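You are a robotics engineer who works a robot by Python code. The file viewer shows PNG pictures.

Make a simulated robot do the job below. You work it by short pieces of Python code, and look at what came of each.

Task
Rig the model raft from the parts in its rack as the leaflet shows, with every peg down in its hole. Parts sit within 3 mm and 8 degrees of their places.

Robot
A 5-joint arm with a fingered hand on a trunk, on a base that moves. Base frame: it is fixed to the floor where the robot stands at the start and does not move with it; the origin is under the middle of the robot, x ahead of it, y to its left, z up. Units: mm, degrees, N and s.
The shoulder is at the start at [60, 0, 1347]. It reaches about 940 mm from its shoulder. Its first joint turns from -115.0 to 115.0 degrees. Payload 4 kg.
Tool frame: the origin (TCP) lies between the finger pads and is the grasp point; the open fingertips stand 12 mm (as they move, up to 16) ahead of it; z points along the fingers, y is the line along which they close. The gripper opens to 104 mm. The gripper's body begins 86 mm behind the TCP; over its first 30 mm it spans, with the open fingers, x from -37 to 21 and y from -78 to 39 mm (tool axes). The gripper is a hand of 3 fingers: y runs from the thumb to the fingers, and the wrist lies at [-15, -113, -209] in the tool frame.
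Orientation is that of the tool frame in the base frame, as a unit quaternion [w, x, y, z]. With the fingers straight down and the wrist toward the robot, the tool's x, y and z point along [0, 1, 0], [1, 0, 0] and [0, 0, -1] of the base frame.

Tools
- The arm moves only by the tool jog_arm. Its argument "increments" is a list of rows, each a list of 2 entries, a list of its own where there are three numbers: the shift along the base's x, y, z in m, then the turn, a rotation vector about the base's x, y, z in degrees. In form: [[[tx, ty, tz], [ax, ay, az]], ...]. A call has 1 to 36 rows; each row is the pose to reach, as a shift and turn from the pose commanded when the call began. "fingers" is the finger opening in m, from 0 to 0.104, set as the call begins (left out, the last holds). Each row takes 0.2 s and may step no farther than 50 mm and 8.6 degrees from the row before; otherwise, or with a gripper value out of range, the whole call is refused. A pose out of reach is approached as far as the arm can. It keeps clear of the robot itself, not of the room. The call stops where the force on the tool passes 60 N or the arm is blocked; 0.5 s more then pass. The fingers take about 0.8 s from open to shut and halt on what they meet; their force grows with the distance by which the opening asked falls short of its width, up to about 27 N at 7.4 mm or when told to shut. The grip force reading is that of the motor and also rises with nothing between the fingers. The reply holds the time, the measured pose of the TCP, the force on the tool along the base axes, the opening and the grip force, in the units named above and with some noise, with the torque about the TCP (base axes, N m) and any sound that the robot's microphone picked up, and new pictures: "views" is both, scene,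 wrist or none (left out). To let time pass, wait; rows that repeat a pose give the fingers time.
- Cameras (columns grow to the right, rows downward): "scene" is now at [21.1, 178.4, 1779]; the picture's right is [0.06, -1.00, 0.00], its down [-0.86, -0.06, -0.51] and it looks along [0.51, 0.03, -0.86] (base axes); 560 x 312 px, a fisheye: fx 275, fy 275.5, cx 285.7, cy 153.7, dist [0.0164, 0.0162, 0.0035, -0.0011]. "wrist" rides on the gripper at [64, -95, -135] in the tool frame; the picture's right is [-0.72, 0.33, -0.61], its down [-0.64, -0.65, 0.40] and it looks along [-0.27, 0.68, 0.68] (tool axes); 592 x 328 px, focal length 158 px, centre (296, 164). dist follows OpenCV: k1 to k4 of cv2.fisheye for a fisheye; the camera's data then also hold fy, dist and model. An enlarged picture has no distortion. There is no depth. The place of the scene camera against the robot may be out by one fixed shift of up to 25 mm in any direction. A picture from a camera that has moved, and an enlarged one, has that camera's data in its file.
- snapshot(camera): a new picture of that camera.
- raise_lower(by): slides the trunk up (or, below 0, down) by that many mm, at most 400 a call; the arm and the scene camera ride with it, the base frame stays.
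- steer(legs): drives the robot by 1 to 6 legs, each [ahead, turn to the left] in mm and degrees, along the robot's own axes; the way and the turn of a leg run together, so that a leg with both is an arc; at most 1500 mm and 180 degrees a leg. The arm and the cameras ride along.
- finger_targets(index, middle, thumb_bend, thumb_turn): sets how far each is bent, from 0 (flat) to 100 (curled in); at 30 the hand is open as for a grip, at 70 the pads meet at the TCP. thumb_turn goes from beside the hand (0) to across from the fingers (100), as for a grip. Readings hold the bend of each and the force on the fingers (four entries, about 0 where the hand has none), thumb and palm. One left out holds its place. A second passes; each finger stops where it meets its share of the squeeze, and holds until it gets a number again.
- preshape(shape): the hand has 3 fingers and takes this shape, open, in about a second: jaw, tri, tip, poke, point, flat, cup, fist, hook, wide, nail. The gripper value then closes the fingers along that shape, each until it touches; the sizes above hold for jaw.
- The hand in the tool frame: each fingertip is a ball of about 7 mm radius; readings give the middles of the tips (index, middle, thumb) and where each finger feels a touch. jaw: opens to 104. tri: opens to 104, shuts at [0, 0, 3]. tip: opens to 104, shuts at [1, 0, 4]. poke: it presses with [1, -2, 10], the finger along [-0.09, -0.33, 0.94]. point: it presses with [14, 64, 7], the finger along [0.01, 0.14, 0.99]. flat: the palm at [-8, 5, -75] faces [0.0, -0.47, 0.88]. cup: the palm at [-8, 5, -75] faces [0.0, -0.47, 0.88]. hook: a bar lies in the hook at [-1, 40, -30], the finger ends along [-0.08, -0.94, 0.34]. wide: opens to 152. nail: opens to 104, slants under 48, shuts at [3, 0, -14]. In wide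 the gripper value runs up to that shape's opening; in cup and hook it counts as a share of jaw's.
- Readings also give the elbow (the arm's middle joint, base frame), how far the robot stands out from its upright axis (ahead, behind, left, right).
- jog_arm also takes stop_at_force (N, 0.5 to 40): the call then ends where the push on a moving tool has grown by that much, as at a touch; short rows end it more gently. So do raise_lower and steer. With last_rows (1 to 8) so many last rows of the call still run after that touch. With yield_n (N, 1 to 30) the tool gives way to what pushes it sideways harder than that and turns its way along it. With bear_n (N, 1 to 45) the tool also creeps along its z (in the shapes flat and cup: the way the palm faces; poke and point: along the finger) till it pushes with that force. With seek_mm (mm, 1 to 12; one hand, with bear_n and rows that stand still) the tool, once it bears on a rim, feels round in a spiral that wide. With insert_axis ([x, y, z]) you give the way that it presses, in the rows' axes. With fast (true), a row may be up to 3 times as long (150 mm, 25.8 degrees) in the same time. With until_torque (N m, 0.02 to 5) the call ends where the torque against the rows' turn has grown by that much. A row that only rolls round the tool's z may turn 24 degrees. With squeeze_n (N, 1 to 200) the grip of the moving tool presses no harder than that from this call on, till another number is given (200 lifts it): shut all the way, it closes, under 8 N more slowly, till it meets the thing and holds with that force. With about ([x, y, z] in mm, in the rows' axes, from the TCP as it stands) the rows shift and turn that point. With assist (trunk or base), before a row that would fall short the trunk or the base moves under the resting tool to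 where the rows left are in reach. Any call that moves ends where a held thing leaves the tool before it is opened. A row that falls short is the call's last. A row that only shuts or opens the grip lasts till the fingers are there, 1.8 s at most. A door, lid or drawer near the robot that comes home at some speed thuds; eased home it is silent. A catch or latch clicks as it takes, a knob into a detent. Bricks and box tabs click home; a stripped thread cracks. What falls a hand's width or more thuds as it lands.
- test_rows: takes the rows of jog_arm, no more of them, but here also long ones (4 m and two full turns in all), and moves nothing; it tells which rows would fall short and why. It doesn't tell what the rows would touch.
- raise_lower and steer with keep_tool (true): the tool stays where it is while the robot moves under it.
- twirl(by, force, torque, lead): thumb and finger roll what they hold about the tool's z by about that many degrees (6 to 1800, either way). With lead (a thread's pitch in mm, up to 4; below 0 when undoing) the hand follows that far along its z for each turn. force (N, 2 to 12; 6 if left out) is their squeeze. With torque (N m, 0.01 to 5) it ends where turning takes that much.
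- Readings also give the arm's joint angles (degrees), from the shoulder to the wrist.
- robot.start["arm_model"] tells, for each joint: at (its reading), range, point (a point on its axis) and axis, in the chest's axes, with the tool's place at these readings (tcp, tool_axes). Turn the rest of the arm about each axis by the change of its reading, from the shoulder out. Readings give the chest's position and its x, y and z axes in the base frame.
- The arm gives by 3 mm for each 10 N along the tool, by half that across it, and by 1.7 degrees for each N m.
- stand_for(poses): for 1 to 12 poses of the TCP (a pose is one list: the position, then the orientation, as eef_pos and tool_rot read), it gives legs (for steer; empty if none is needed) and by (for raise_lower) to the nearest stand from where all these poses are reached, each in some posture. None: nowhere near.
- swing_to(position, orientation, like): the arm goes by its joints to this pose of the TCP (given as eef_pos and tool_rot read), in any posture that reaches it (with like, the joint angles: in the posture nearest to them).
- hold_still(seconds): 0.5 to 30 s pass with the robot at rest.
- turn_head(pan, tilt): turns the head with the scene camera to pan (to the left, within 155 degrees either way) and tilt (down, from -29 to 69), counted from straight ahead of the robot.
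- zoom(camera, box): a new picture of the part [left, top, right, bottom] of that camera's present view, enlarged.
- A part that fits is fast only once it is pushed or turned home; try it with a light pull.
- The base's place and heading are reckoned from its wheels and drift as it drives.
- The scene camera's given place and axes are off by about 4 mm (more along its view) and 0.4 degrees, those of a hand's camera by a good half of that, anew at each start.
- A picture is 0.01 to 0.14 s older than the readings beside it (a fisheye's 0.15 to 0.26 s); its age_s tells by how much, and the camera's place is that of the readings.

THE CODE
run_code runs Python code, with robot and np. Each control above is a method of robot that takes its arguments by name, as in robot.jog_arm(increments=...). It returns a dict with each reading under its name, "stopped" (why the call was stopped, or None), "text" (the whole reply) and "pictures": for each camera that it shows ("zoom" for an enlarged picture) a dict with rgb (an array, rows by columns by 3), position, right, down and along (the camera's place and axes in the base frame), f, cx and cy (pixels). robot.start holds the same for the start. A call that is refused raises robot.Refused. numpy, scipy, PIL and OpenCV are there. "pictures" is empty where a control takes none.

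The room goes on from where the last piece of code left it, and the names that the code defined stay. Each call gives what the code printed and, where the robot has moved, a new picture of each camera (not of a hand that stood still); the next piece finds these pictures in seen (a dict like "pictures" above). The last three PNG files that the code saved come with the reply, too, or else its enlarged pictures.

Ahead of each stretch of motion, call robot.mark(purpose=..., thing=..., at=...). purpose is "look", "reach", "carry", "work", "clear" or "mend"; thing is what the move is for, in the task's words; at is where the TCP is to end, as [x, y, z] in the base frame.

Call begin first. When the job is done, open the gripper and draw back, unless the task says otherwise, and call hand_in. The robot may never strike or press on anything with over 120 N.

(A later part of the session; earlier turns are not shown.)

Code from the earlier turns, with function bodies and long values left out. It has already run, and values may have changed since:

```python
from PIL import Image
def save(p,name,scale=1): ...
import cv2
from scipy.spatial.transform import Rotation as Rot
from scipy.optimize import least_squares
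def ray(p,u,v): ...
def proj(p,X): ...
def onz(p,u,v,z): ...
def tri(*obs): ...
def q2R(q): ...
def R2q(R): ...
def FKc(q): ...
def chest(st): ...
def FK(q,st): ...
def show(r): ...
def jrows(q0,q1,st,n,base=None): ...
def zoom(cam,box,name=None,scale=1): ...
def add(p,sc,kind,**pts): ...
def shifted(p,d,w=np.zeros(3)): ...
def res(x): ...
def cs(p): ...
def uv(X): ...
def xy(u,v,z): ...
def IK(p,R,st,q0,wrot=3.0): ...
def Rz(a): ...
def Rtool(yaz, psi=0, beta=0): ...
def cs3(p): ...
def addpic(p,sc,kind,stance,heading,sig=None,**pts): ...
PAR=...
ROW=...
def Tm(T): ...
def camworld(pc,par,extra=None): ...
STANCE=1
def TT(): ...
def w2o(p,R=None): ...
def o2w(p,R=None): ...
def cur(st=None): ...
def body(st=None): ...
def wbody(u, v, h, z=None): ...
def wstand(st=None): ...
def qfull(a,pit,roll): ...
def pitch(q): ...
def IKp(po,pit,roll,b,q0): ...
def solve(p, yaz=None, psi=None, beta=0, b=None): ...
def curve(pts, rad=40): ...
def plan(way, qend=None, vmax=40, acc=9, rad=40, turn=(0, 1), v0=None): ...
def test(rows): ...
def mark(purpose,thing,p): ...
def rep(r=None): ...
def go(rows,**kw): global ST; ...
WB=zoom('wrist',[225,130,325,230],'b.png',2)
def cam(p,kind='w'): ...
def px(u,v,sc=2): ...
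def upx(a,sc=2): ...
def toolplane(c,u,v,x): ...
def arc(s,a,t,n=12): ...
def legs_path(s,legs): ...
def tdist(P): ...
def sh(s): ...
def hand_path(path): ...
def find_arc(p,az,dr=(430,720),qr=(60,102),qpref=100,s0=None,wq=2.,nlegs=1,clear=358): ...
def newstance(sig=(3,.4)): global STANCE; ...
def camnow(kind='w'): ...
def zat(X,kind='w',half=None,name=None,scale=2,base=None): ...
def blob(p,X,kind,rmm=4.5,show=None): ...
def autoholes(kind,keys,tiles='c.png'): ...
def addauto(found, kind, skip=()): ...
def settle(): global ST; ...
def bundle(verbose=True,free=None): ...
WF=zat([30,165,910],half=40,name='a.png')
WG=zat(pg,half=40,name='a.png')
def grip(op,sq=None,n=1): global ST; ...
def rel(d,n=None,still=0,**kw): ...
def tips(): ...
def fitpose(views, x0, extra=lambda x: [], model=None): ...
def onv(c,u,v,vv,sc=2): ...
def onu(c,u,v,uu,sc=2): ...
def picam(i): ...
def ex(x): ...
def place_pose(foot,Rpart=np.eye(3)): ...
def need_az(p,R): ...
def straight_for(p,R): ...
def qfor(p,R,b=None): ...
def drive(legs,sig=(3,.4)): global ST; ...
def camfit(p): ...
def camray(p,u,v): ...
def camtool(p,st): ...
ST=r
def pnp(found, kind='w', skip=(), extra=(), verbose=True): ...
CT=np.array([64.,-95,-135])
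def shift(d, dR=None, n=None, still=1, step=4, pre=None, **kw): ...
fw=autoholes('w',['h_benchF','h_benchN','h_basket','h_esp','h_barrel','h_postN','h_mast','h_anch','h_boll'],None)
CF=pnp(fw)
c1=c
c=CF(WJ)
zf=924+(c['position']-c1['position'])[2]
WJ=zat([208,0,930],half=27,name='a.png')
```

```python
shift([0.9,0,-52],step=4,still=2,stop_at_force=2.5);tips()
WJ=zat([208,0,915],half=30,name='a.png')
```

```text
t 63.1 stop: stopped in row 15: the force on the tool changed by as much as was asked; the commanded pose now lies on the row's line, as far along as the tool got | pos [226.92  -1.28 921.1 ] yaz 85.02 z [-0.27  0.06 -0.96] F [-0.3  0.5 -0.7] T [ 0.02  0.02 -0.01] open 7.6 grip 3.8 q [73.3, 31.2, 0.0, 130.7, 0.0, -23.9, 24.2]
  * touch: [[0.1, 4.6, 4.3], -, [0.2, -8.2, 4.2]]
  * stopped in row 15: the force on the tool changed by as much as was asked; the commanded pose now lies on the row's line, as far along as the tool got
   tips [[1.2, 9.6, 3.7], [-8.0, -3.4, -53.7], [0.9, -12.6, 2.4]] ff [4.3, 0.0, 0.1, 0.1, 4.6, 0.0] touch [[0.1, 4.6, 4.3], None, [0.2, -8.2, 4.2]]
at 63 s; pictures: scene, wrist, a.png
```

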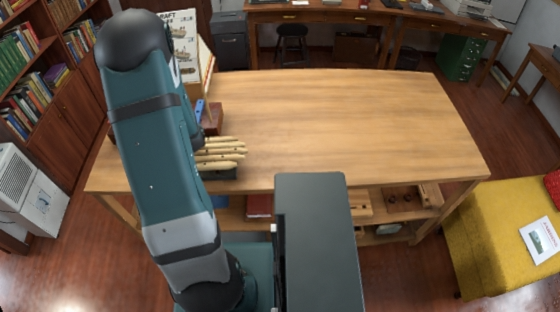

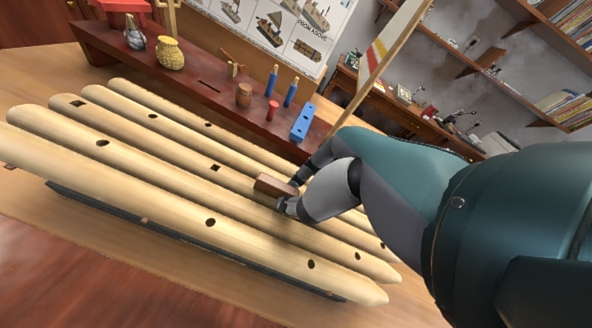

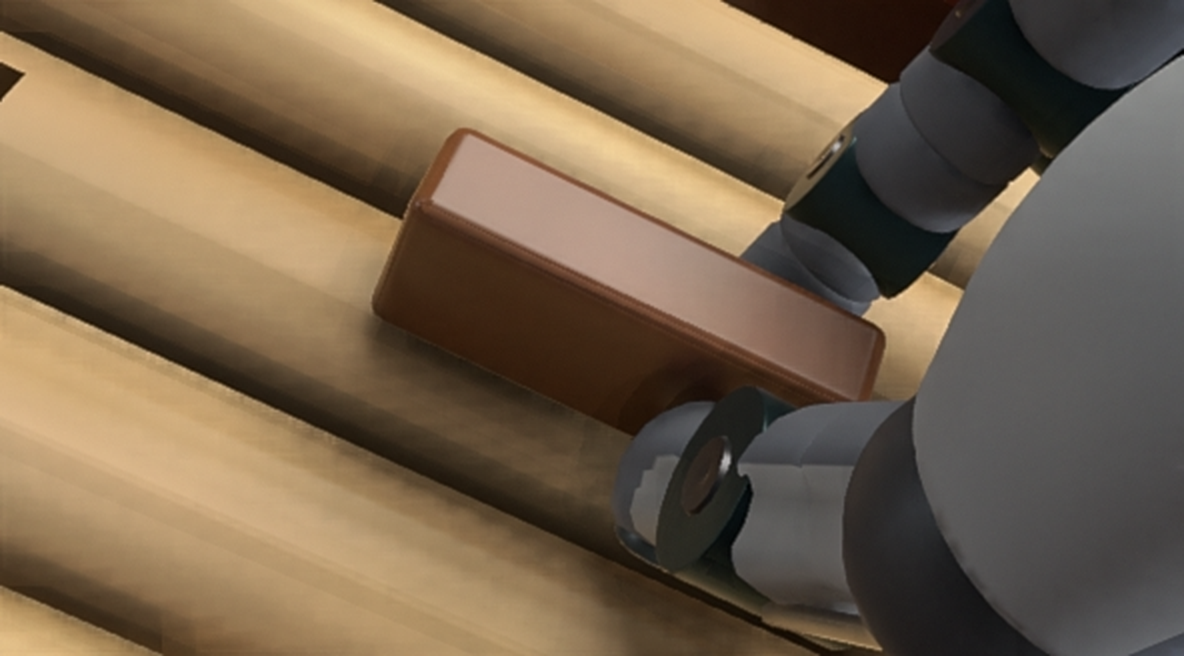

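```python
RAFT=['h_oar','h_benchF','h_benchN','h_basket','h_esp','h_barrel','h_postF','h_postN','h_mast','h_anch','h_boll']
fw=autoholes('w',['h_oar','h_benchF','h_benchN','h_basket','h_esp','h_barrel','h_postN','h_anch','h_boll','bbF','bbM','bbN'],'c.png');CF=pnp(fw)
c=CF(WJ);pw,Rw=cur();CC=np.c_[c['right'],c['down'],c['along']]
print('cam in tool',Rw.T@(c['position']-pw));CR=Rw.T@CC;print(CR.round(4))
top=np.array([onz(c,*px(u,v),930) for u,v in [(431,199),(466,133),(878,330),(861,397)]]);print(top,top.mean(0))
def toolray(p,u,v):
    a=px(u,v);d=CR@np.array([(a[0]-p['cx'])/p['f'],(a[1]-p['cy'])/p['f'],1]);return d/np.linalg.norm(d)
for p_,uv_,t in [(WG,(637,214),(0.1,20,3.3)),(WF,(900,116),(0.1,20,3.3)),(WB,(703,294),(6.1,26.8,4.2)),(WB,(767,347),(-11.9,27.2,4.7))]:
    d=toolray(p_,*uv_);t=np.array(t);print([t-d*(t[2]-z)/d[2] for z in (-135,-133)])
print('pinch by camera if nominal',c['position']-Rw@CT+Rw@[.15,-1.8,4.25])
```

```text
h_benchF off mm [-0.3   0.52] fill 0.79
h_benchN off mm [-0.35  0.63] fill 0.98
h_basket off mm [-0.11  0.5 ] fill 0.66
h_esp off mm [-0.17  0.77] fill 1.03
h_barrel off mm [-0.16  0.96] fill 1.00
h_postN off mm [0.39 1.22] fill 0.92
h_anch off mm [0.75 1.32] fill 0.77
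bbF off mm [0.45 0.38] fill 0.45
bbM off mm [0.16 0.36] fill 0.51
bbN off mm [0.15 0.37] fill 0.55
pnp e [-0.02 -0.6   0.82  0.02 -0.08  0.03] res [ 0.1  0.3 -1.2  0.2  0.2  0.4  0.5 -0.4 -0.  -0.1 -0.2 -0.2 -0.5 -0.9  0.3  0.1  1.1  0.4  1.1  0.6]
cam in tool [  65.31  -91.98 -136.56]
[[-0.72 -0.64 -0.27]
 [ 0.33 -0.66  0.68]
 [-0.61  0.4   0.68]]
[[187.06  -3.46 930.  ]
 [186.98   5.11 930.  ]
 [232.01   5.3  930.  ]
 [232.18  -2.8  930.  ]] [209.56   1.04 930.  ]
[array([  62.82,  -94.18, -135.  ]), array([  61.91,  -92.53, -133.  ])]
[array([  62.94,  -94.2 , -135.  ]), array([  62.03,  -92.55, -133.  ])]
[array([  62.6 ,  -93.06, -135.  ]), array([  61.78,  -91.34, -133.  ])]
[array([  61.42,  -93.38, -135.  ]), array([  60.37,  -91.66, -133.  ])]
pinch by camera if nominal [224.9    0.21 918.96]
at 63 s; pictures: c.png
```

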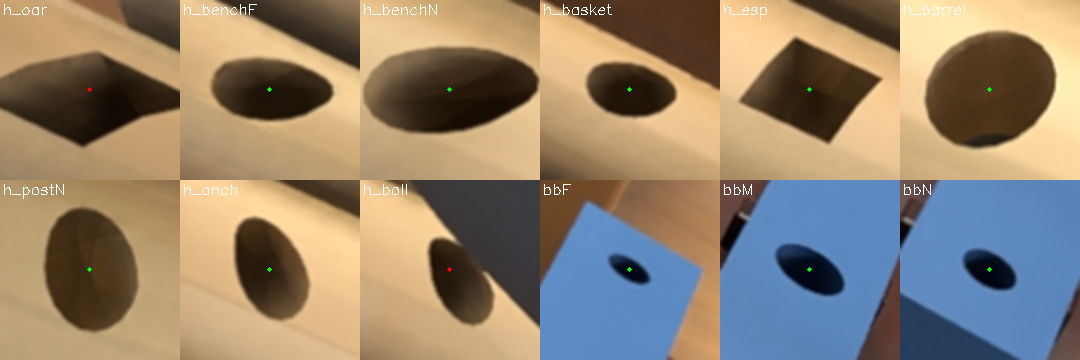

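```python
CTt=np.array([63.2,-95,-136.7])
def tcam(p,st=None):
    pw,Rw=cur(st);C=Rw@CR;return dict(p,position=pw+Rw@CTt,right=C[:,0],down=C[:,1],along=C[:,2])
def tool_from(c):
    R=np.c_[c['right'],c['down'],c['along']]@CR.T;return c['position']-R@CTt,R
def handcaps(op,shape='jaw'):
    yt=op/2+7;C=[]
    for nm,x0,x1 in ([('index',6,10),('middle',-12,-14)] if shape!='tip' else [('index',1,10)]):
        pts=[(x0,yt,4),(x0+(x1-x0)*.3,11.5+.85*yt,-12),(x0+(x1-x0)*.6,24.5+.52*yt,-36),(x1,27,-78)]
        for a,b,r in zip(pts,pts[1:],(8,9,11)): C.append((nm,a,b,r))
    if shape=='tip': C.append(('middle',(-9,-3,-48),(-13,20,-35),10));C.append(('middle',(-14,27,-78),(-13,20,-35),11))
    pts=[(0,-yt,3),(0,-yt-3,-8),(0,-20-.65*yt,-45),(0,-42,-80)]
    for a,b,r in zip(pts,pts[1:],(8.5,11,18)): C.append(('thumb',a,b,r))
    C+=[('palm',(-3,15,-88),(-8,-50,-130),28),('wrist',(-12,-68,-150),(-15,-113,-209),50),('cam',(66,-97,-140),(74,-108,-155),24)]
    P=[];Rr=[];N=[]
    for nm,a,b,r in C:
        for t in np.linspace(0,1,8): P.append(np.array(a)*(1-t)+np.array(b)*t);Rr.append(r);N.append(nm)
    return np.array(P),np.array(Rr),N
ZR,ZD=884.3,908.3
def cyl(u,v,z0,h,r): return [((u,v,z0+min(r,h/2)),(u,v,z0+h-min(r,h/2)*.6),r)]
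def espcaps(u,v,z): return [((u,v,z),(u,v,z+73),8),((u,v-22,z+56),(u,v+22,z+56),4),((u,v-22,z+56),(u,v-28,z+76),4),((u,v+22,z+56),(u,v+28,z+76),4)]
OB=dict(basket=cyl(-40.5,162.4,ZR,40,18),barrel=cyl(94.2,158.6,ZR,36,14),bollard=cyl(149,157.4,ZR,36,9),anchor=cyl(-100,163.5,ZR,45,14),
 post1=cyl(116.6,234.3,ZR,66,6.5),post2=cyl(161.2,232.3,ZR,66,6.5),esp=espcaps(-98.5,239.5,ZR),
 oar=[((30.3,186,944),(33,300,878),4),((32,236,884),(32,236,912),8)],red=[((-160+d,168,919),(-158+d,242,919),6) for d in (0,11)],
 blue=[((204+d,133,899),(208+d,260,899),6) for d in (0,14)],mast=[((264,158,884),(264,160,1003),6.5),((264,160,1003),(266,200,1160),6),((266,200,1160),(268,270,1240),5),((264,160,1003),(271,400,1030),4)],
 cb=[((192,0,914),(228,0,914),6),((192,0,924),(228,0,924),6)])
def clear(poses,op,shape='jaw',skip=(),top=4):
    P,Rr,N=handcaps(op,shape);best={}
    for p,R in poses:
        W=P@R.T+p
        for k,cs_ in OB.items():
            if k in skip: continue
            for a,b,r in cs_:
                a=np.array(a,float);b=np.array(b,float);t=np.clip((W-a)@(b-a)/max((b-a)@(b-a),1e-6),0,1);d=np.linalg.norm(W-a-t[:,None]*(b-a),axis=1)-r-Rr;j=d.argmin()
                if k not in best or d[j]<best[k][0]: best[k]=(round(float(d[j]),1),N[j])
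        for k,m,z in (('rack',(W[:,0]>-185)&(W[:,0]<295)&(W[:,1]>120)&(W[:,1]<280),ZR),('deck',(W[:,0]>-25)&(W[:,0]<410)&(abs(W[:,1])<66),ZD),('leaflet',(W[:,0]>-215)&(W[:,0]<215)&(W[:,1]>345),935),('table',W[:,1]>-100,820)):
            if m.any():
                d=(W[:,2]-Rr-z)[m];j=d.argmin()
                if k not in best or d[j]<best[k][0]: best[k]=(round(float(d[j]),1),np.array(N)[m][j].item())
    print('clear',sorted(best.items(),key=lambda kv:kv[1][0])[:top])
def poses(rows):
    A=TT()[0];p,R=cur();out=[(p,R)]
    for t,w in rows:
        pn,Rn=p+A@np.array(t)*1000,Rot.from_rotvec(A@np.array(w),degrees=True).as_matrix()@R
        out+=[((out[-1][0]+pn)/2,Rn),(pn,Rn)]
    return out
pg=np.array([-40.5,162.4,903.]);qe,Re,yz,e=solve(pg,psi=0);print(qe,yz,e)
clear([(pg+[0,0,z],Re) for z in range(0,90,5)],52,skip=['basket'])
pre=pg+[0,0,85];qe,Re,yz,e=solve(pre,psi=0);clear([(pre,Re)],104)
rows=plan([cur()[0]+[0,0,70],[40,90,1010],pre],qe,rad=[45,90],vmax=42,acc=7,turn=(.1,.95));clear(poses(rows),30,'tip',skip=['cb'])
```

```text
[55.15 66.01  0.   56.7   0.   20.28 -0.  ] 122.25101353331671 5.27936424587913e-13
clear [('rack', (6.7, 'index')), ('esp', (19.1, 'index')), ('anchor', (19.9, 'index')), ('oar', (54.3, 'thumb'))]
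clear [('esp', (20.0, 'index')), ('anchor', (59.2, 'index')), ('basket', (66.1, 'index')), ('oar', (80.4, 'thumb'))]
rows 14 ikerr 0.0 qmin [ 55.  22.  58. -23.  -0.] qmax [ 73.  58. 131.  27.  24.]
clear [('deck', (0.5, 'thumb')), ('basket', (47.5, 'index')), ('esp', (47.7, 'index')), ('anchor', (58.5, 'index'))]
at 63 s; pictures: none, as the robot has not moved
```

```python
mark('clear','centreboard',cur()[0]);grip(0.026)
mark('reach','basket',pre);go(rows)
ST=robot.preshape(shape='tri');rep();tips()
WK=zat([-40,162,915],half=40,name='a.png')
ZL=zat([210,0,915],'s',half=45,name='b.png')
```

```text
t 64.3 stop: None | pos [226.96  -1.19 921.2 ] yaz 85.02 z [-0.27  0.06 -0.96] F [ 0.04  1.34 -0.1 ] T [-0.01  0.03  0.  ] open 28.5 grip 0.0 q [73.3, 31.2, 0.0, 130.7, 0.0, -23.9, 24.2]
tips [[0.2, 20.2, 4.2], [-9.5, -3.7, -48.1], [1.0, -20.5, 3.5]] ff [0.0, 0.0, 0.1, 0.0, 0.2, 0.1] touch None
t 67.6 stop: None | pos [-39.6  162.59 986.8 ] yaz 122.20 z [ 0. -0. -1.] F [-0.95 -0.29  0.2 ] T [0.   0.   0.03] open 28.9 grip 0.0 q [55.3, 58.0, 0.0, 57.7, 0.0, 27.6, -0.1]
t 68.5 stop: None | pos [-39.37 162.81 986.7 ] yaz 122.06 z [ 0.  0. -1.] F [-0.58 -0.03 -0.7 ] T [-0.01  0.02  0.03] open 93.7 grip 0.0 q [55.3, 57.9, 0.0, 57.8, 0.0, 27.4, 0.0]
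   tips [[6.6, 57.9, 2.9], [-8.7, 54.1, 4.1], [0.5, -59.1, 2.4]] ff [0.0, 0.0, 0.1, 0.0, 0.0, 0.1] touch None
at 70 s; pictures: scene, wrist, a.png, b.png
```

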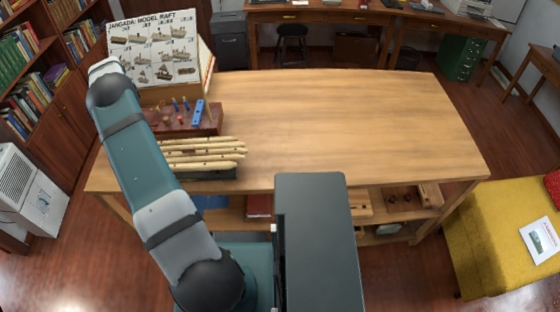

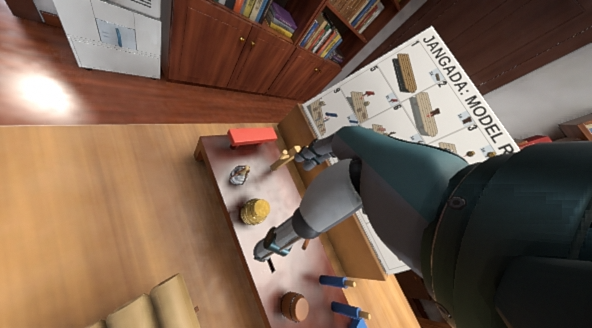

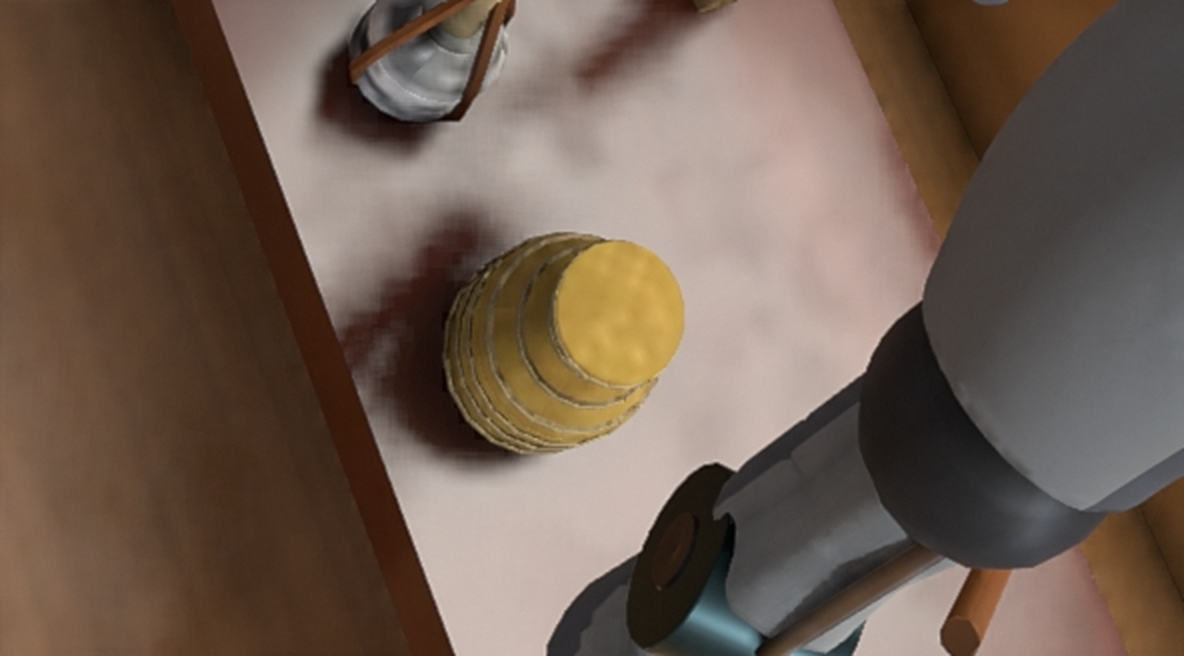

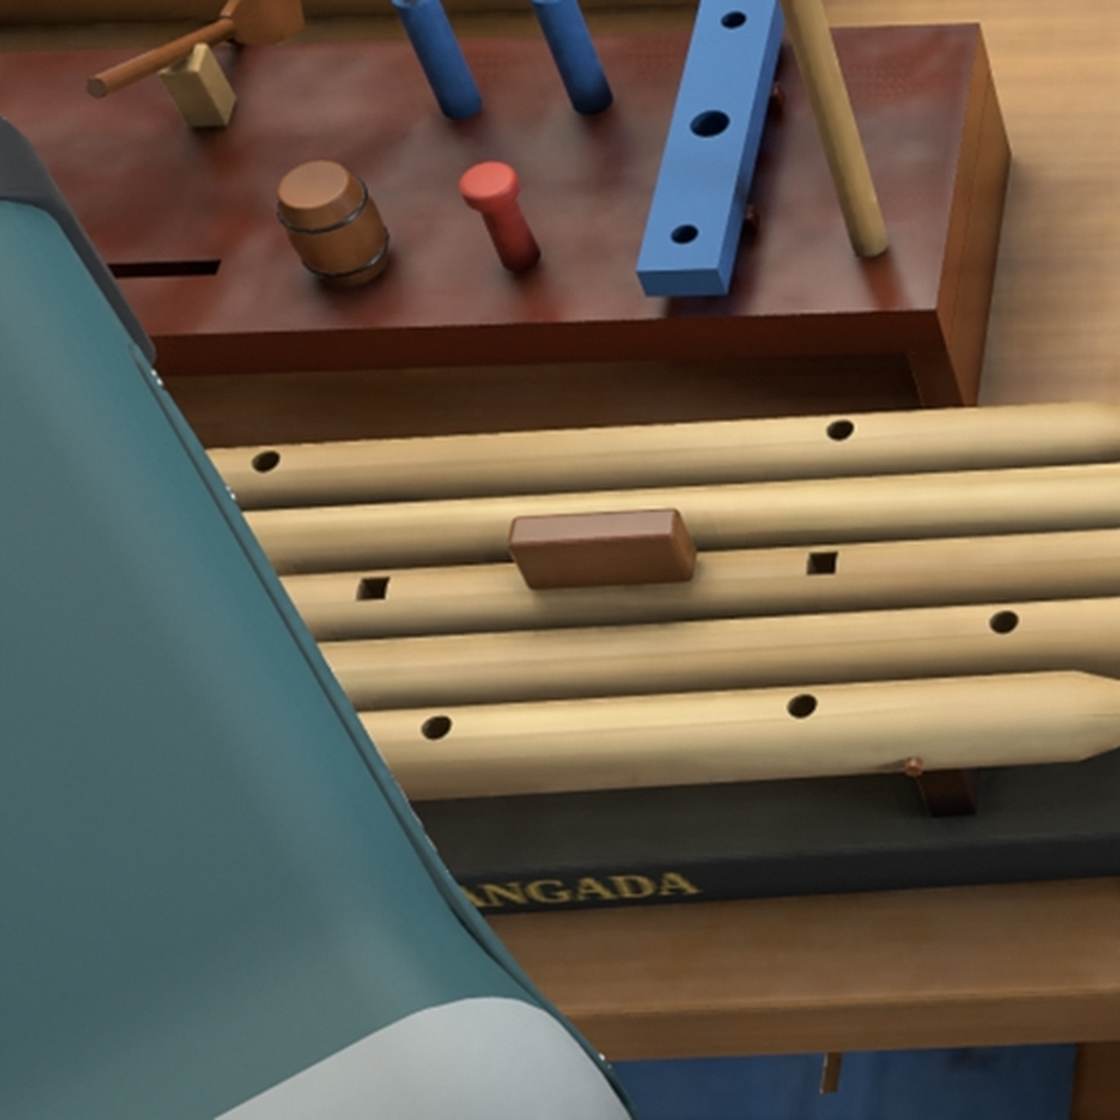

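```python
def prof(c,ax,pts,sc=2):
    out=[]
    for u,v in pts:
        o,d=ray(c,*px(u,v,sc));t=(np.array(ax[:2])-o[:2])@d[:2]/(d[:2]@d[:2]);X=o+t*d;out.append((np.linalg.norm(X[:2]-ax[:2]),X[2]))
    return np.array(out)
c=tcam(WK);T=onz(c,*px(619.5,313.5),924.3);print(T,onz(cam(WK),*px(619.5,313.5),924.3))
print(prof(c,T,[(615,240),(628,387),(565,233),(535,453),(545,235),(510,450),(590,440)]))
c2=picam(6);print(prof(c2,PAR['baskT'],[(597,722),(751,722),(600,700),(748,700),(603,750),(747,750),(616,652),(717,650)]))
c2=picam(7);print(prof(c2,PAR['barrT'],[(137,635),(254,635),(152,585),(242,582),(140,670),(251,670)]),prof(c2,PAR['boll_top'],[(386,580),(460,580),(391,650),(440,650)]),prof(c2,PAR['p1T'],[(228,335),(284,335),(223,460),(276,460),(243,295),(275,295)]))
```

```text
[-37.2  159.82 924.3 ] [-40.14 162.59 924.3 ]
[[ 11.08 933.47]
 [ 11.63 920.33]
 [ 16.11 921.37]
 [ 17.1  881.92]
 [ 17.53 915.48]
 [ 15.16 870.95]
 [ 17.85 904.45]]
[[ 18.38 903.32]
 [ 19.06 898.39]
 [ 16.98 910.53]
 [ 18.78 905.93]
 [ 17.79 893.59]
 [ 17.49 888.83]
 [ 11.76 925.63]
 [ 12.37 923.22]]
[[ 13.92 903.16]
 [ 14.68 904.83]
 [ 10.67 919.99]
 [ 10.99 922.2 ]
 [ 12.91 891.17]
 [ 14.48 892.83]] [[  8.73 917.75]
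 [  9.04 920.05]
 [  5.82 894.42]
 [  6.18 896.03]] [[  7.01 932.29]
 [  7.01 933.17]
 [  6.63 890.79]
 [  7.07 891.7 ]
 [  3.8  945.19]
 [  4.13 945.68]]
at 70 s; pictures: none, as the robot has not moved
```

```python
_cc={}
def cur(st=None):
    key=ST['time']
    if key not in _cc: _cc.clear();_cc[key]=camnow('w')
    return tool_from(cam(_cc[key]))
def plan(way,qend=None,vmax=40,acc=9,rad=40,turn=(0,1)):
    b=body();q0=np.array(ST['joint angles']);pc,Rc=w2o(*cur())
    pf,Rf=FK(q0,b);off=pc-pf
    pts,s=curve([o2w(pc)]+list(way),rad);L=s[-1]
    qe=q0 if qend is None else qend
    for scale in (1,.85,.7,.55,.4,.3,.2):
        n=1
        while True:
            k=np.arange(1,n+1);v=np.minimum(np.minimum(k*acc,(n+1-k)*acc),vmax)*scale
            if v.sum()>=L: break
            n+=1
        ss=np.cumsum(v)/v.sum()*L;q=q0;rows=[];pp,RR=pc,Rc;ok=True;err=0;qs=[]
        for x in ss:
            p=w2o([np.interp(x,s,pts[:,j]) for j in range(3)])
            t=np.clip((x/L-turn[0])/(turn[1]-turn[0]),0,1);t=t*t*(3-2*t)
            q,e=IKp(p-off,pitch(q0)+(pitch(qe)-pitch(q0))*t,q0[6]+(qe[6]-q0[6])*t,b,q);err=max(err,e);qs.append(q)
            dR=FK(q,b)[1]@Rf.T;R=dR@Rc
            if np.linalg.norm(p-pp)>49 or Rot.from_matrix(R@RR.T).magnitude()>np.radians(8.3): ok=False;break
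            rows.append([[float(a) for a in (p-pc)/1000],[float(a) for a in Rot.from_matrix(dR).as_rotvec(degrees=True)]]);pp,RR=p,R
        if ok: break
    qs=np.array(qs)
    print('rows',len(rows),'ikerr %.1f'%err,'qmin',qs.min(0)[[0,1,3,5,6]].round(),'qmax',qs.max(0)[[0,1,3,5,6]].round())
    return rows
def rep(r=None):
    r=ST;p,R=cur();A=TT()[0]
    print('t',r['time'],'stop:',r['stopped'],'| pos',p,'(eef',o2w(r['eef_pos']),') yaz %.2f'%np.degrees(np.arctan2(R[1,1],R[0,1])),'z',R[:,2].round(3),'F',A@r['contact_force'],'T',A@r['ft_torque'],'open',r['opening'],'grip',r['grasp_force'],'q',r['joint angles'])
rep()
T=onz(cam(WK),*px(619.5,313.5),924.3)
pg=np.array([T[0]+.2,T[1],903.]);qe,Re,yz,e=solve(pg,psi=0)
rows=plan([pg],qe,vmax=18,acc=5);clear(poses(rows)[8:],52,skip=['basket'])
mark('reach','basket',pg);go(rows,fingers=0.054);tips()
WK=zat([-40,162,910],half=36,name='a.png')
```

```text
t 68.5 stop: None | pos [-42.49 164.29 988.75] (eef [-39.37 162.81 986.7 ] ) yaz 122.21 z [ 0.  0. -1.] F [-0.58 -0.03 -0.7 ] T [-0.01  0.02  0.03] open 93.7 grip 0.0 q [55.3, 57.9, 0.0, 57.8, 0.0, 27.4, 0.0]
rows 8 ikerr 0.0 qmin [55. 58. 58. 19. -0.] qmax [55. 65. 59. 27. -0.]
clear [('rack', (6.8, 'index')), ('esp', (18.8, 'index')), ('anchor', (20.4, 'index')), ('oar', (54.1, 'thumb'))]
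t 74.5 stop: None | pos [-40.76 163.53 903.03] (eef [-39.59 161.34 902.2 ] ) yaz 122.22 z [ 0. -0. -1.] F [ 0.39 -0.32  0.9 ] T [-0.02  0.    0.01] open 53.8 grip 0.0 q [55.4, 65.7, 0.0, 57.5, 0.0, 19.9, -0.1]
   tips [[7.7, 34.5, 4.4], [-9.3, 33.6, 3.8], [0.0, -34.9, 2.9]] ff [0.1, 0.0, 0.0, 0.0, 0.0, 0.0] touch None
at 74 s; pictures: scene, wrist, a.png
```

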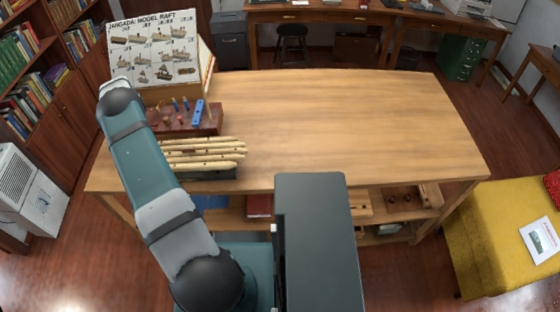

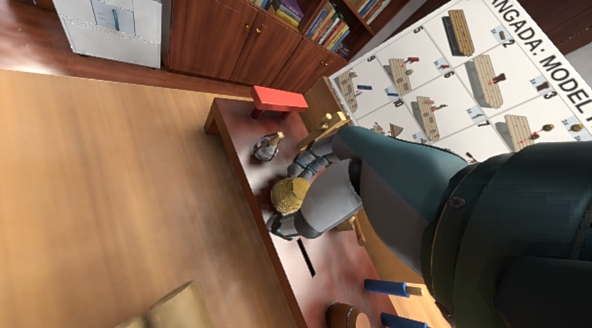

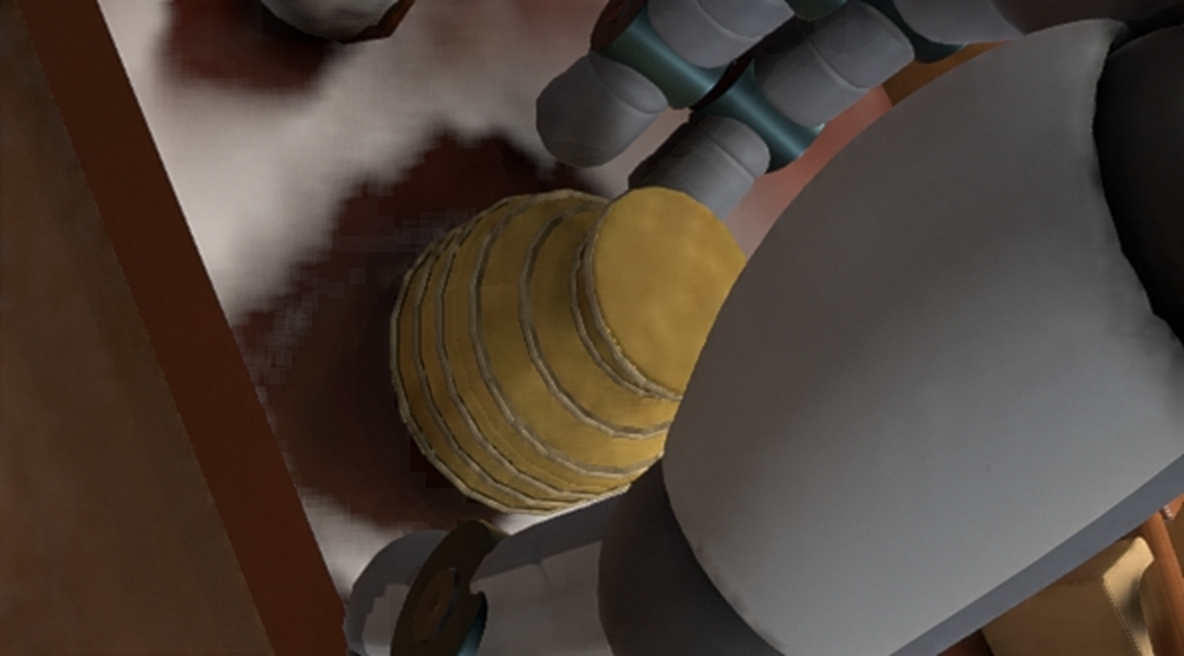

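```python
def circ(c,pts,z,r=None,sc=2):
    Q=np.array([onz(c,*px(u,v,sc),z)[:2] for u,v in pts])
    s=least_squares(lambda x:np.linalg.norm(Q-x[:2],axis=1)-(x[2] if r is None else r),np.r_[Q.mean(0)+.1,5]);return s.x,s.fun
REFK=(WK,cur());print(circ(cam(WK),[(594,262),(652,186),(700,204),(744,256),(622,350),(660,388),(606,214)],924.3))
grip(0,8)
WK1=zat([-40,162,910],half=36,name='a.png');GK=cur()
mark('carry','basket',cur()[0]+[0,0,30])
rel([0,0,30],n=6,still=1,stop_at_force=5);tips()
WK2=zat(cur()[0]+[0,0,7],half=36,name='b.png')
```

```text
(array([-39.74, 163.59,  12.05]), array([-0.13,  0.18, -0.13, -0.03, -0.13,  0.17,  0.07]))
t 76.0 stop: None | pos [-40.83 163.54 902.79] (eef [-39.54 161.43 902.  ] ) yaz 122.22 z [ 0. -0. -1.] F [ 0.25 -0.81  0.4 ] T [ 0.03 -0.01 -0.03] open 28.0 grip 5.5 q [55.4, 65.8, 0.0, 57.4, 0.0, 19.9, -0.1]
tips [[9.4, 20.6, 4.3], [-7.8, 20.0, 5.0], [-0.7, -25.5, 2.7]] ff [3.6, 2.1, 0.0, 0.1, 5.8, 0.0] touch [[6.6, 15.1, 4.9], [-6.1, 15.3, 4.6], [-0.4, -18.6, 3.1]]
t 77.6 stop: None | pos [-39.38 163.07 933.57] (eef [-39.31 159.95 931.9 ] ) yaz 122.12 z [ 0.  0. -1.] F [-0.39  0.55  0.4 ] T [ 0.   -0.01 -0.01] open 27.9 grip 8.2 q [55.4, 62.3, 0.0, 58.7, 0.0, 22.1, -0.1]
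  * touch: [[7.1, 14.1, 4.3], [-5.7, 15.4, 4.9], [-0.7, -20.1, 2.2]]
   tips [[8.8, 19.5, 3.7], [-7.8, 20.0, 5.0], [-0.7, -25.5, 2.7]] ff [4.8, 3.6, 0.1, 0.0, 8.1, 0.0] touch [[7.1, 14.1, 4.3], [-5.7, 15.4, 4.9], [-0.7, -20.1, 2.2]]
at 78 s; pictures: scene, wrist, a.png, b.png
```

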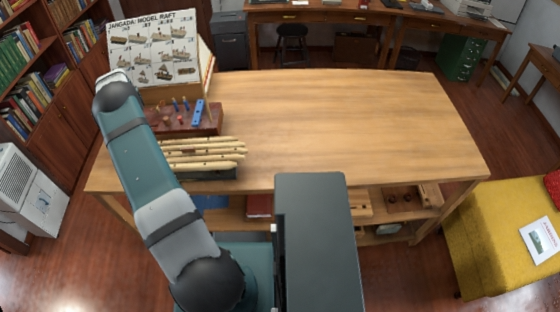

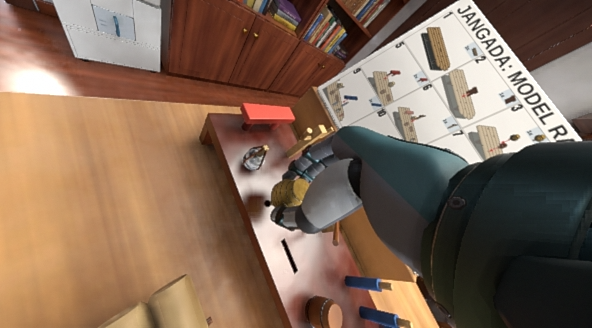

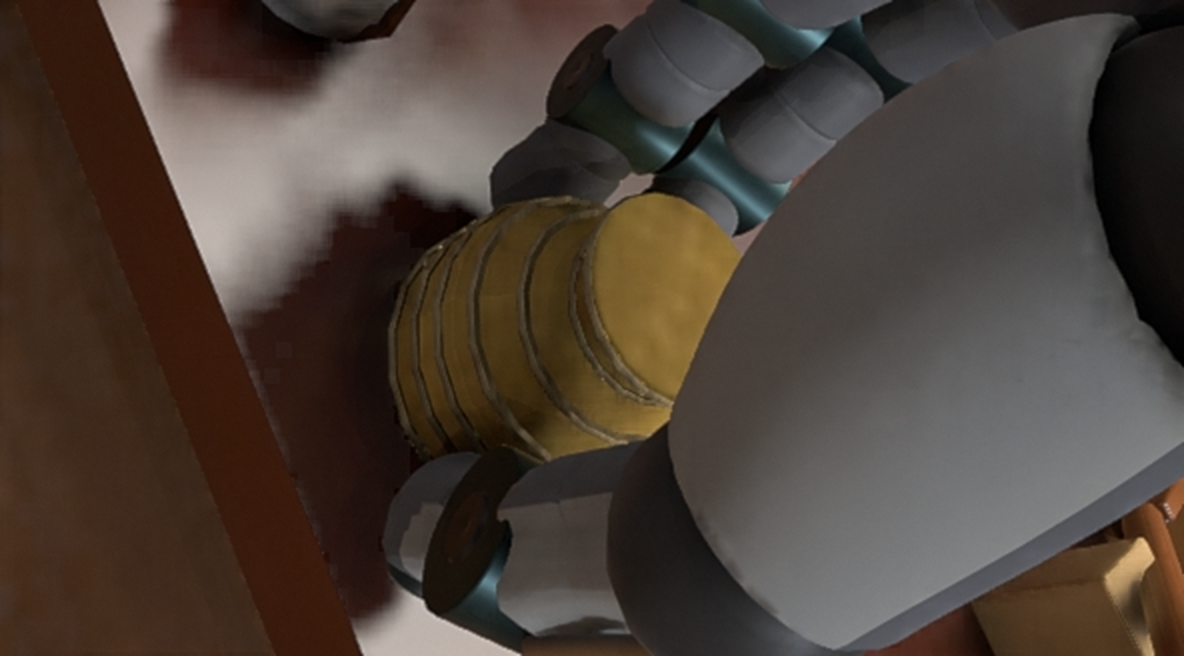

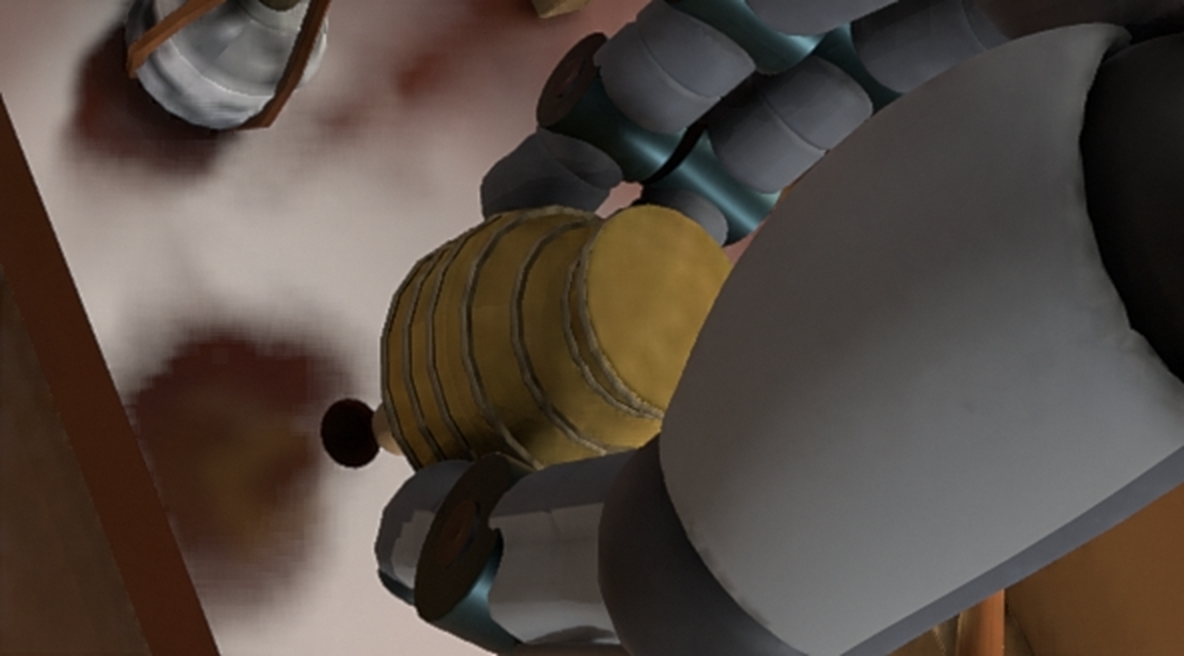

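```python
pw,Rw=cur();dz=pw[2]-GK[0][2]
a1,_=circ(cam(WK1),[(594,268),(653,193),(700,209),(739,256),(620,352),(660,394),(607,218)],924.3,12.);a2,r2=circ(cam(WK2),[(587,280),(645,205),(692,221),(730,266),(613,364),(653,406),(600,230)],924.3+dz,12.)
print(GK[1].T@(np.r_[a1[:2],ZR]-GK[0]),Rw.T@(np.r_[a2[:2],ZR+dz]-pw),r2)
print(camray(WK1,388,345),camray(WK2,380,355))
print('hole',onz(cam(WK2),*px(352,433),ZR),a2,prof(cam(WK2),a2,[(393,455),(382,404)]))
for L in (14,16,18,20):
    tip=np.r_[a2[:2],ZR+dz-L+1];print(L,upx(proj(cam(WK2),tip)))
WK3=zat(np.r_[a2[:2],ZR+dz-10],half=27);save(dict(rgb=WK3['rgb'][84:244,216:376]),'a.png',5)
```

```text
[-0.97 -1.34 18.5 ] [-1.31 -1.56 18.5 ] [-0.18  0.07 -0.06 -0.37 -0.33  0.05  0.09]
[-28.58  34.6 ] [-28.44  34.72]
hole [-39.64 162.59 884.3 ] [-37.37 162.47   5.  ] [[  2.9  892.27]
 [  4.18 894.59]]
14 [[422.2 419.2]]
16 [[414.57 422.61]]
18 [[407.04 425.96]]
20 [[399.62 429.27]]
at 78 s; pictures: a.png
```

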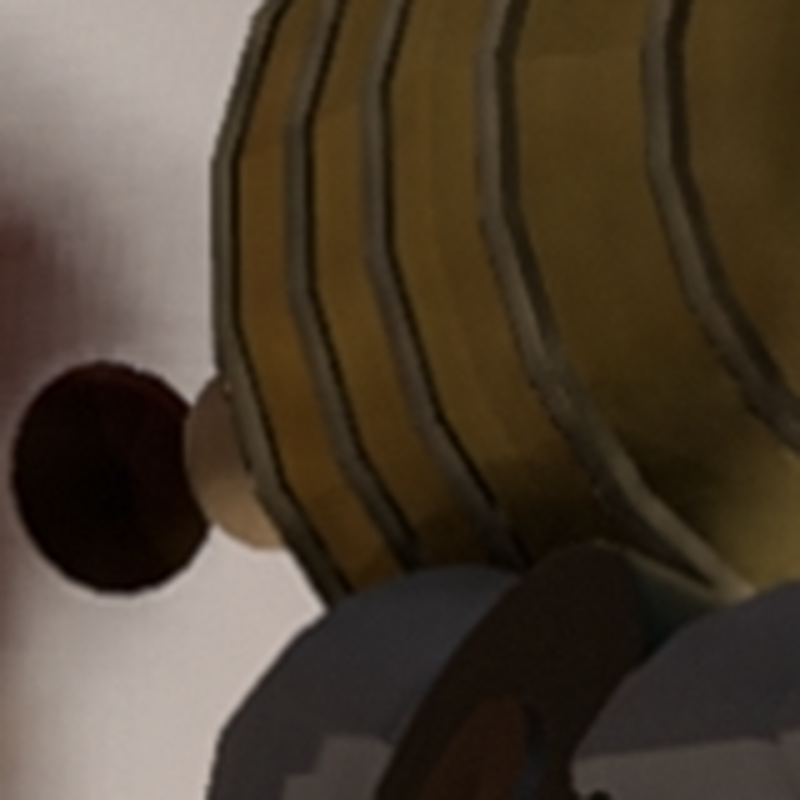

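```python
PEG=np.array([-1.3,-1.5,40.])
def over(hole,h,peg,psi=0):
    p=np.array([hole[0],hole[1],ZD+h+peg[2]])
    for i in range(2):
        qe,Re,yz,e=solve(p,psi=psi);p=np.array([hole[0],hole[1],ZD+h])-Re@peg
    return p,qe,Re
p,qe,Re=over(PAR['h_basket'],7,PEG)
rows=plan([cur()[0]+[5,-8,38],p+[-8,6,18],p],qe,rad=[25,18],vmax=30,acc=6);clear(poses(rows),30,skip=['basket'])
mark('carry','basket',p-[0,0,28]);go(rows+[rows[-1]]);tips()
def look(target,keys=RAFT,skip=(),half=27,tiles='c.png',z=6):
    global CF,WP,fw
    fw=autoholes('w',[k for k in keys if k not in skip],tiles);CF=pnp(fw);WP=zat(np.array(target)+[0,0,z],half=half,name='a.png')
    p,R=tool_from(CF(WP));print('tcp by holes',p);return p,R
pt,Rt=look(PAR['h_basket'],skip=['h_basket']);print('peg',pt+Rt@PEG,'ball px',upx(proj(CF(WP),pt+Rt@(PEG-[0,0,3.5]))),'hole px',upx(proj(CF(WP),PAR['h_basket'])))
```

```text
rows 11 ikerr 0.0 qmin [55. 36. 59.  1. -0.] qmax [ 61.  61. 106.  23.   0.]
clear [('anchor', (25.2, 'index')), ('esp', (25.8, 'index')), ('deck', (35.5, 'thumb')), ('rack', (37.2, 'index'))]
t 80.1 stop: None | pos [ 97.52  52.25 956.19] (eef [ 97.89  50.72 954.6 ] ) yaz 116.33 z [-0.    0.01 -1.  ] F [-0.32  1.31  0.2 ] T [-0.01  0.   -0.01] open 27.8 grip 7.9 q [61.0, 35.9, 0.0, 106.6, 0.0, 0.3, 0.1]
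  * touch: [[6.9, 14.6, 3.7], [-6.1, 14.8, 4.9], [-0.2, -20.1, 3.0]]
   tips [[8.8, 19.5, 3.7], [-7.8, 20.0, 5.0], [-0.7, -25.5, 2.7]] ff [4.8, 3.6, 0.0, 0.1, 8.0, 0.1] touch [[6.9, 14.6, 3.7], [-6.1, 14.8, 4.9], [-0.2, -20.1, 3.0]]
h_oar off mm [-0.04  0.6 ] fill 1.20
h_benchF off mm [0.44 0.96] fill 0.89
h_benchN off mm [-0.06  1.16] fill 1.12
h_esp off mm [0.55 2.02] fill 1.27
pnp e [-1.13 -0.74  1.78  0.03 -0.01 -0.04] res [ 0.3  0.   0.   0.1 -0.5  0.1  0.2 -0.3]
tcp by holes [ 96.11  53.12 954.62]
peg [ 97.86  52.57 914.61] ball px [[620.23 326.85]] hole px [[568.6 352.7]]
at 80 s; pictures: scene, wrist, c.png, a.png
```

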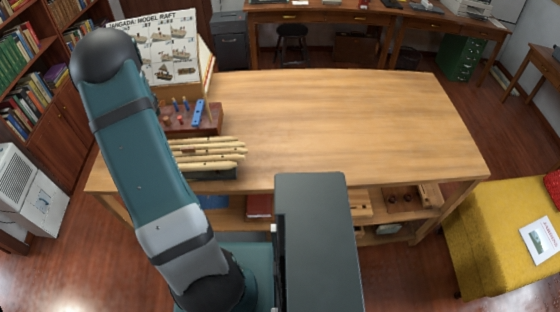

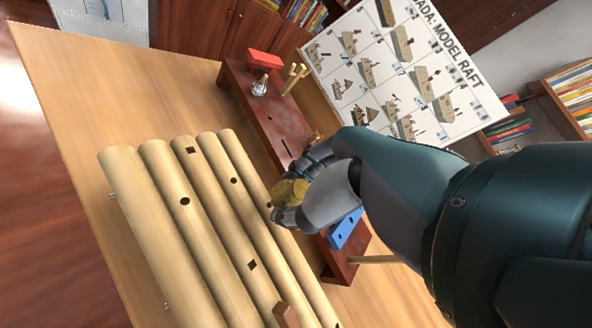

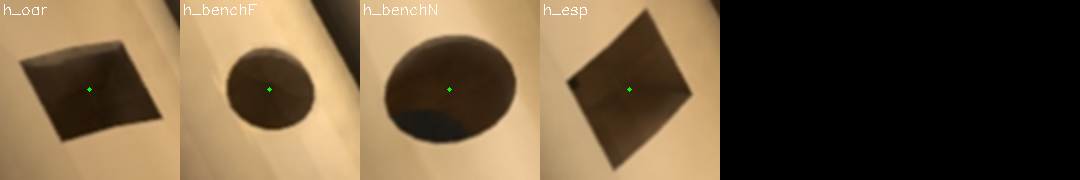

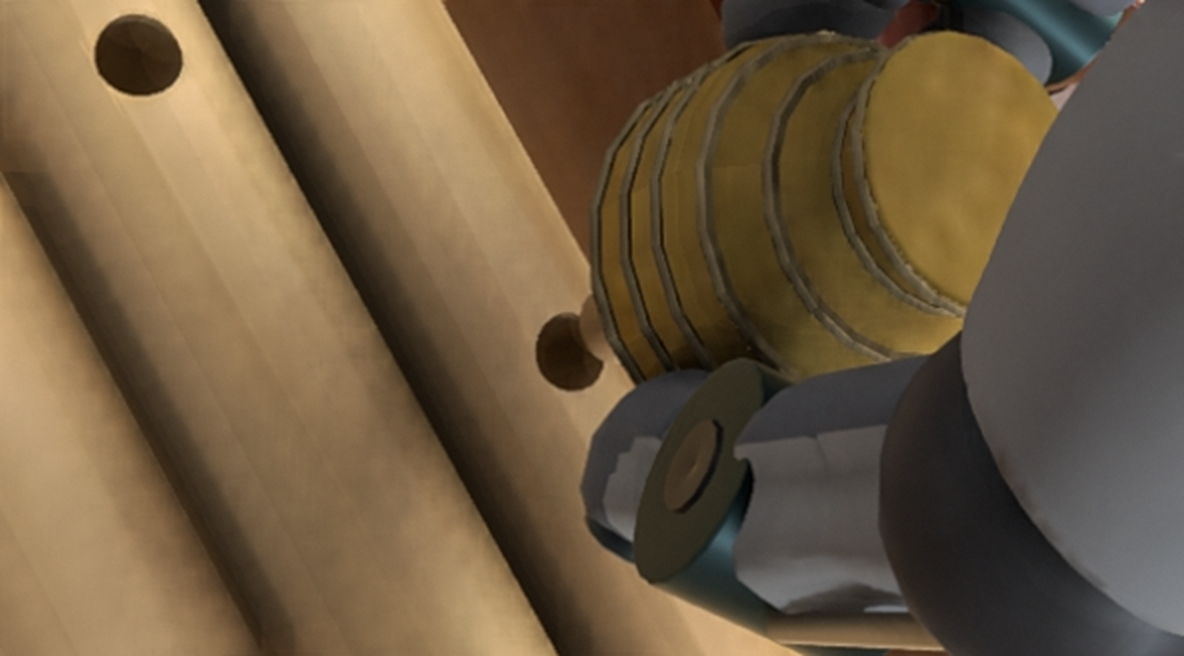

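```python
z0=cur()[0][2]
shift([0.1,-0.4,-30],pre=[[0.1,-0.4,-2]],step=3,still=1,stop_at_force=3);tips();print('went',cur()[0][2]-z0)
WP=zat(PAR['h_basket']+[0,0,15],half=30,name='a.png')
```

```text
t 81.7 stop: stopped in row 6: the force on the tool changed by as much as was asked; the commanded pose now lies on the row's line, as far along as the tool got | pos [ 96.6   53.35 945.84] (eef [ 97.7   50.14 944.7 ] ) yaz 116.45 z [-0.    0.01 -1.  ] F [0.91 0.42 0.3 ] T [0.01 0.02 0.01] open 28.0 grip 8.1 q [61.0, 37.2, 0.0, 106.4, 0.0, -0.7, 0.1]
  * touch: [[6.2, 14.7, 4.2], [-5.9, 15.6, 2.8], [0.0, -20.3, 2.3]]
  * stopped in row 6: the force on the tool changed by as much as was asked; the commanded pose now lies on the row's line, as far along as the tool got
   tips [[8.8, 19.5, 3.7], [-7.7, 18.6, 2.6], [1.1, -24.9, 3.4]] ff [5.1, 3.9, 0.0, 0.0, 8.3, 0.0] touch [[6.2, 14.7, 4.2], [-5.9, 15.6, 2.8], [0.0, -20.3, 2.3]]
went -10.356405453654133
at 82 s; pictures: scene, wrist, a.png
```

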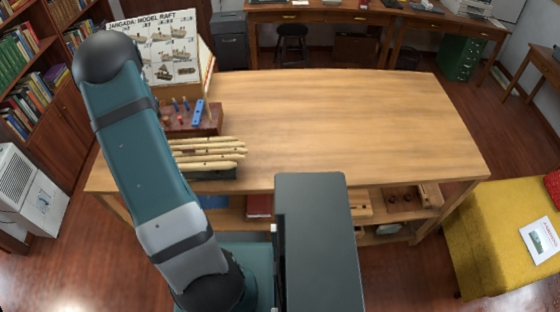

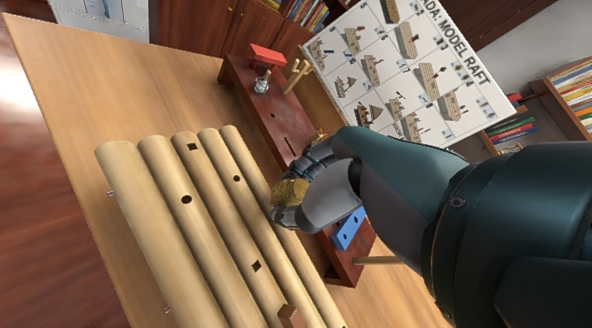

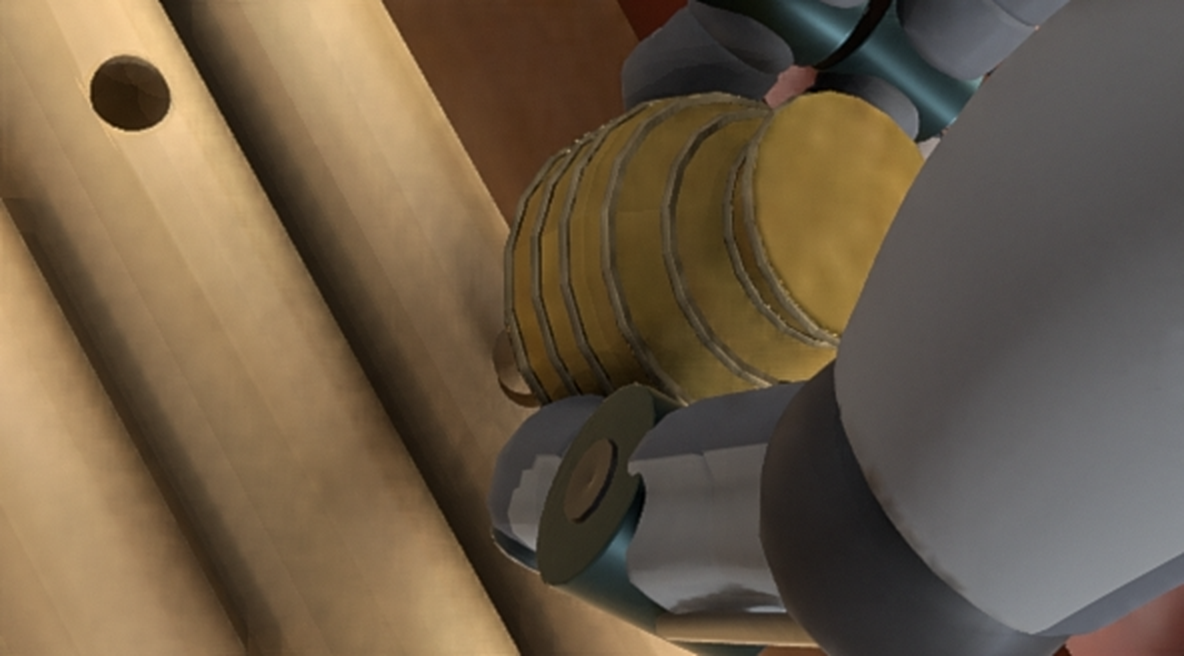

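```python
WP0=WP
pt2,Rt2=look(PAR['h_basket'],skip=['h_basket'],tiles=None);print(pt2-pt,'peg',pt2+Rt2@PEG,'ball px',upx(proj(CF(WP),pt2+Rt2@(PEG-[0,0,3.5]))),'hole px',upx(proj(CF(WP),PAR['h_basket'])))
def ring(C,r,n=48): return np.array([np.array(C)+[r*np.cos(a),r*np.sin(a),0] for a in np.linspace(0,2*np.pi,n)])
def overlay(p,c,centre,curves,name='a.png',half=80,sc=5,gain=1.0):
    u,v=proj(c,centre)[0];u0=int(np.clip(u-half,0,p['rgb'].shape[1]-2*half));v0=int(np.clip(v-half,0,p['rgb'].shape[0]-2*half))
    im=cv2.resize(np.clip(np.asarray(p['rgb'])[v0:v0+2*half,u0:u0+2*half].astype(float)*gain,0,255).astype(np.uint8),None,fx=sc,fy=sc,interpolation=cv2.INTER_CUBIC)
    for Q,col in curves:
        for a in (proj(c,Q)-[u0,v0]+.5)*sc-.5: cv2.circle(im,(int(round(a[0])),int(round(a[1]))),1,col,-1)
    Image.fromarray(im).save(name);return u0,v0
overlay(WP,CF(WP),PAR['h_basket'],[(ring(PAR['h_basket'],4.5),(0,255,0))],half=50,sc=8,gain=1.4)
```

```text
h_oar off mm [0.69 1.  ] fill 1.17
h_benchF off mm [0.96 1.  ] fill 0.86
h_benchN off mm [0.83 1.13] fill 1.10
h_esp off mm [1.14 1.41] fill 1.24
pnp e [-1.2  -0.89  0.64  0.    0.    0.06] res [ 0.5 -0.3  0.   0.3 -0.5  0.2  0.  -0.3]
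tcp by holes [ 95.15  53.35 945.02]
[-0.96  0.23 -9.6 ] peg [ 96.94  52.8  905.01] ball px [[571.8  339.04]] hole px [[568.85 352.81]]
at 82 s; pictures: a.png
```

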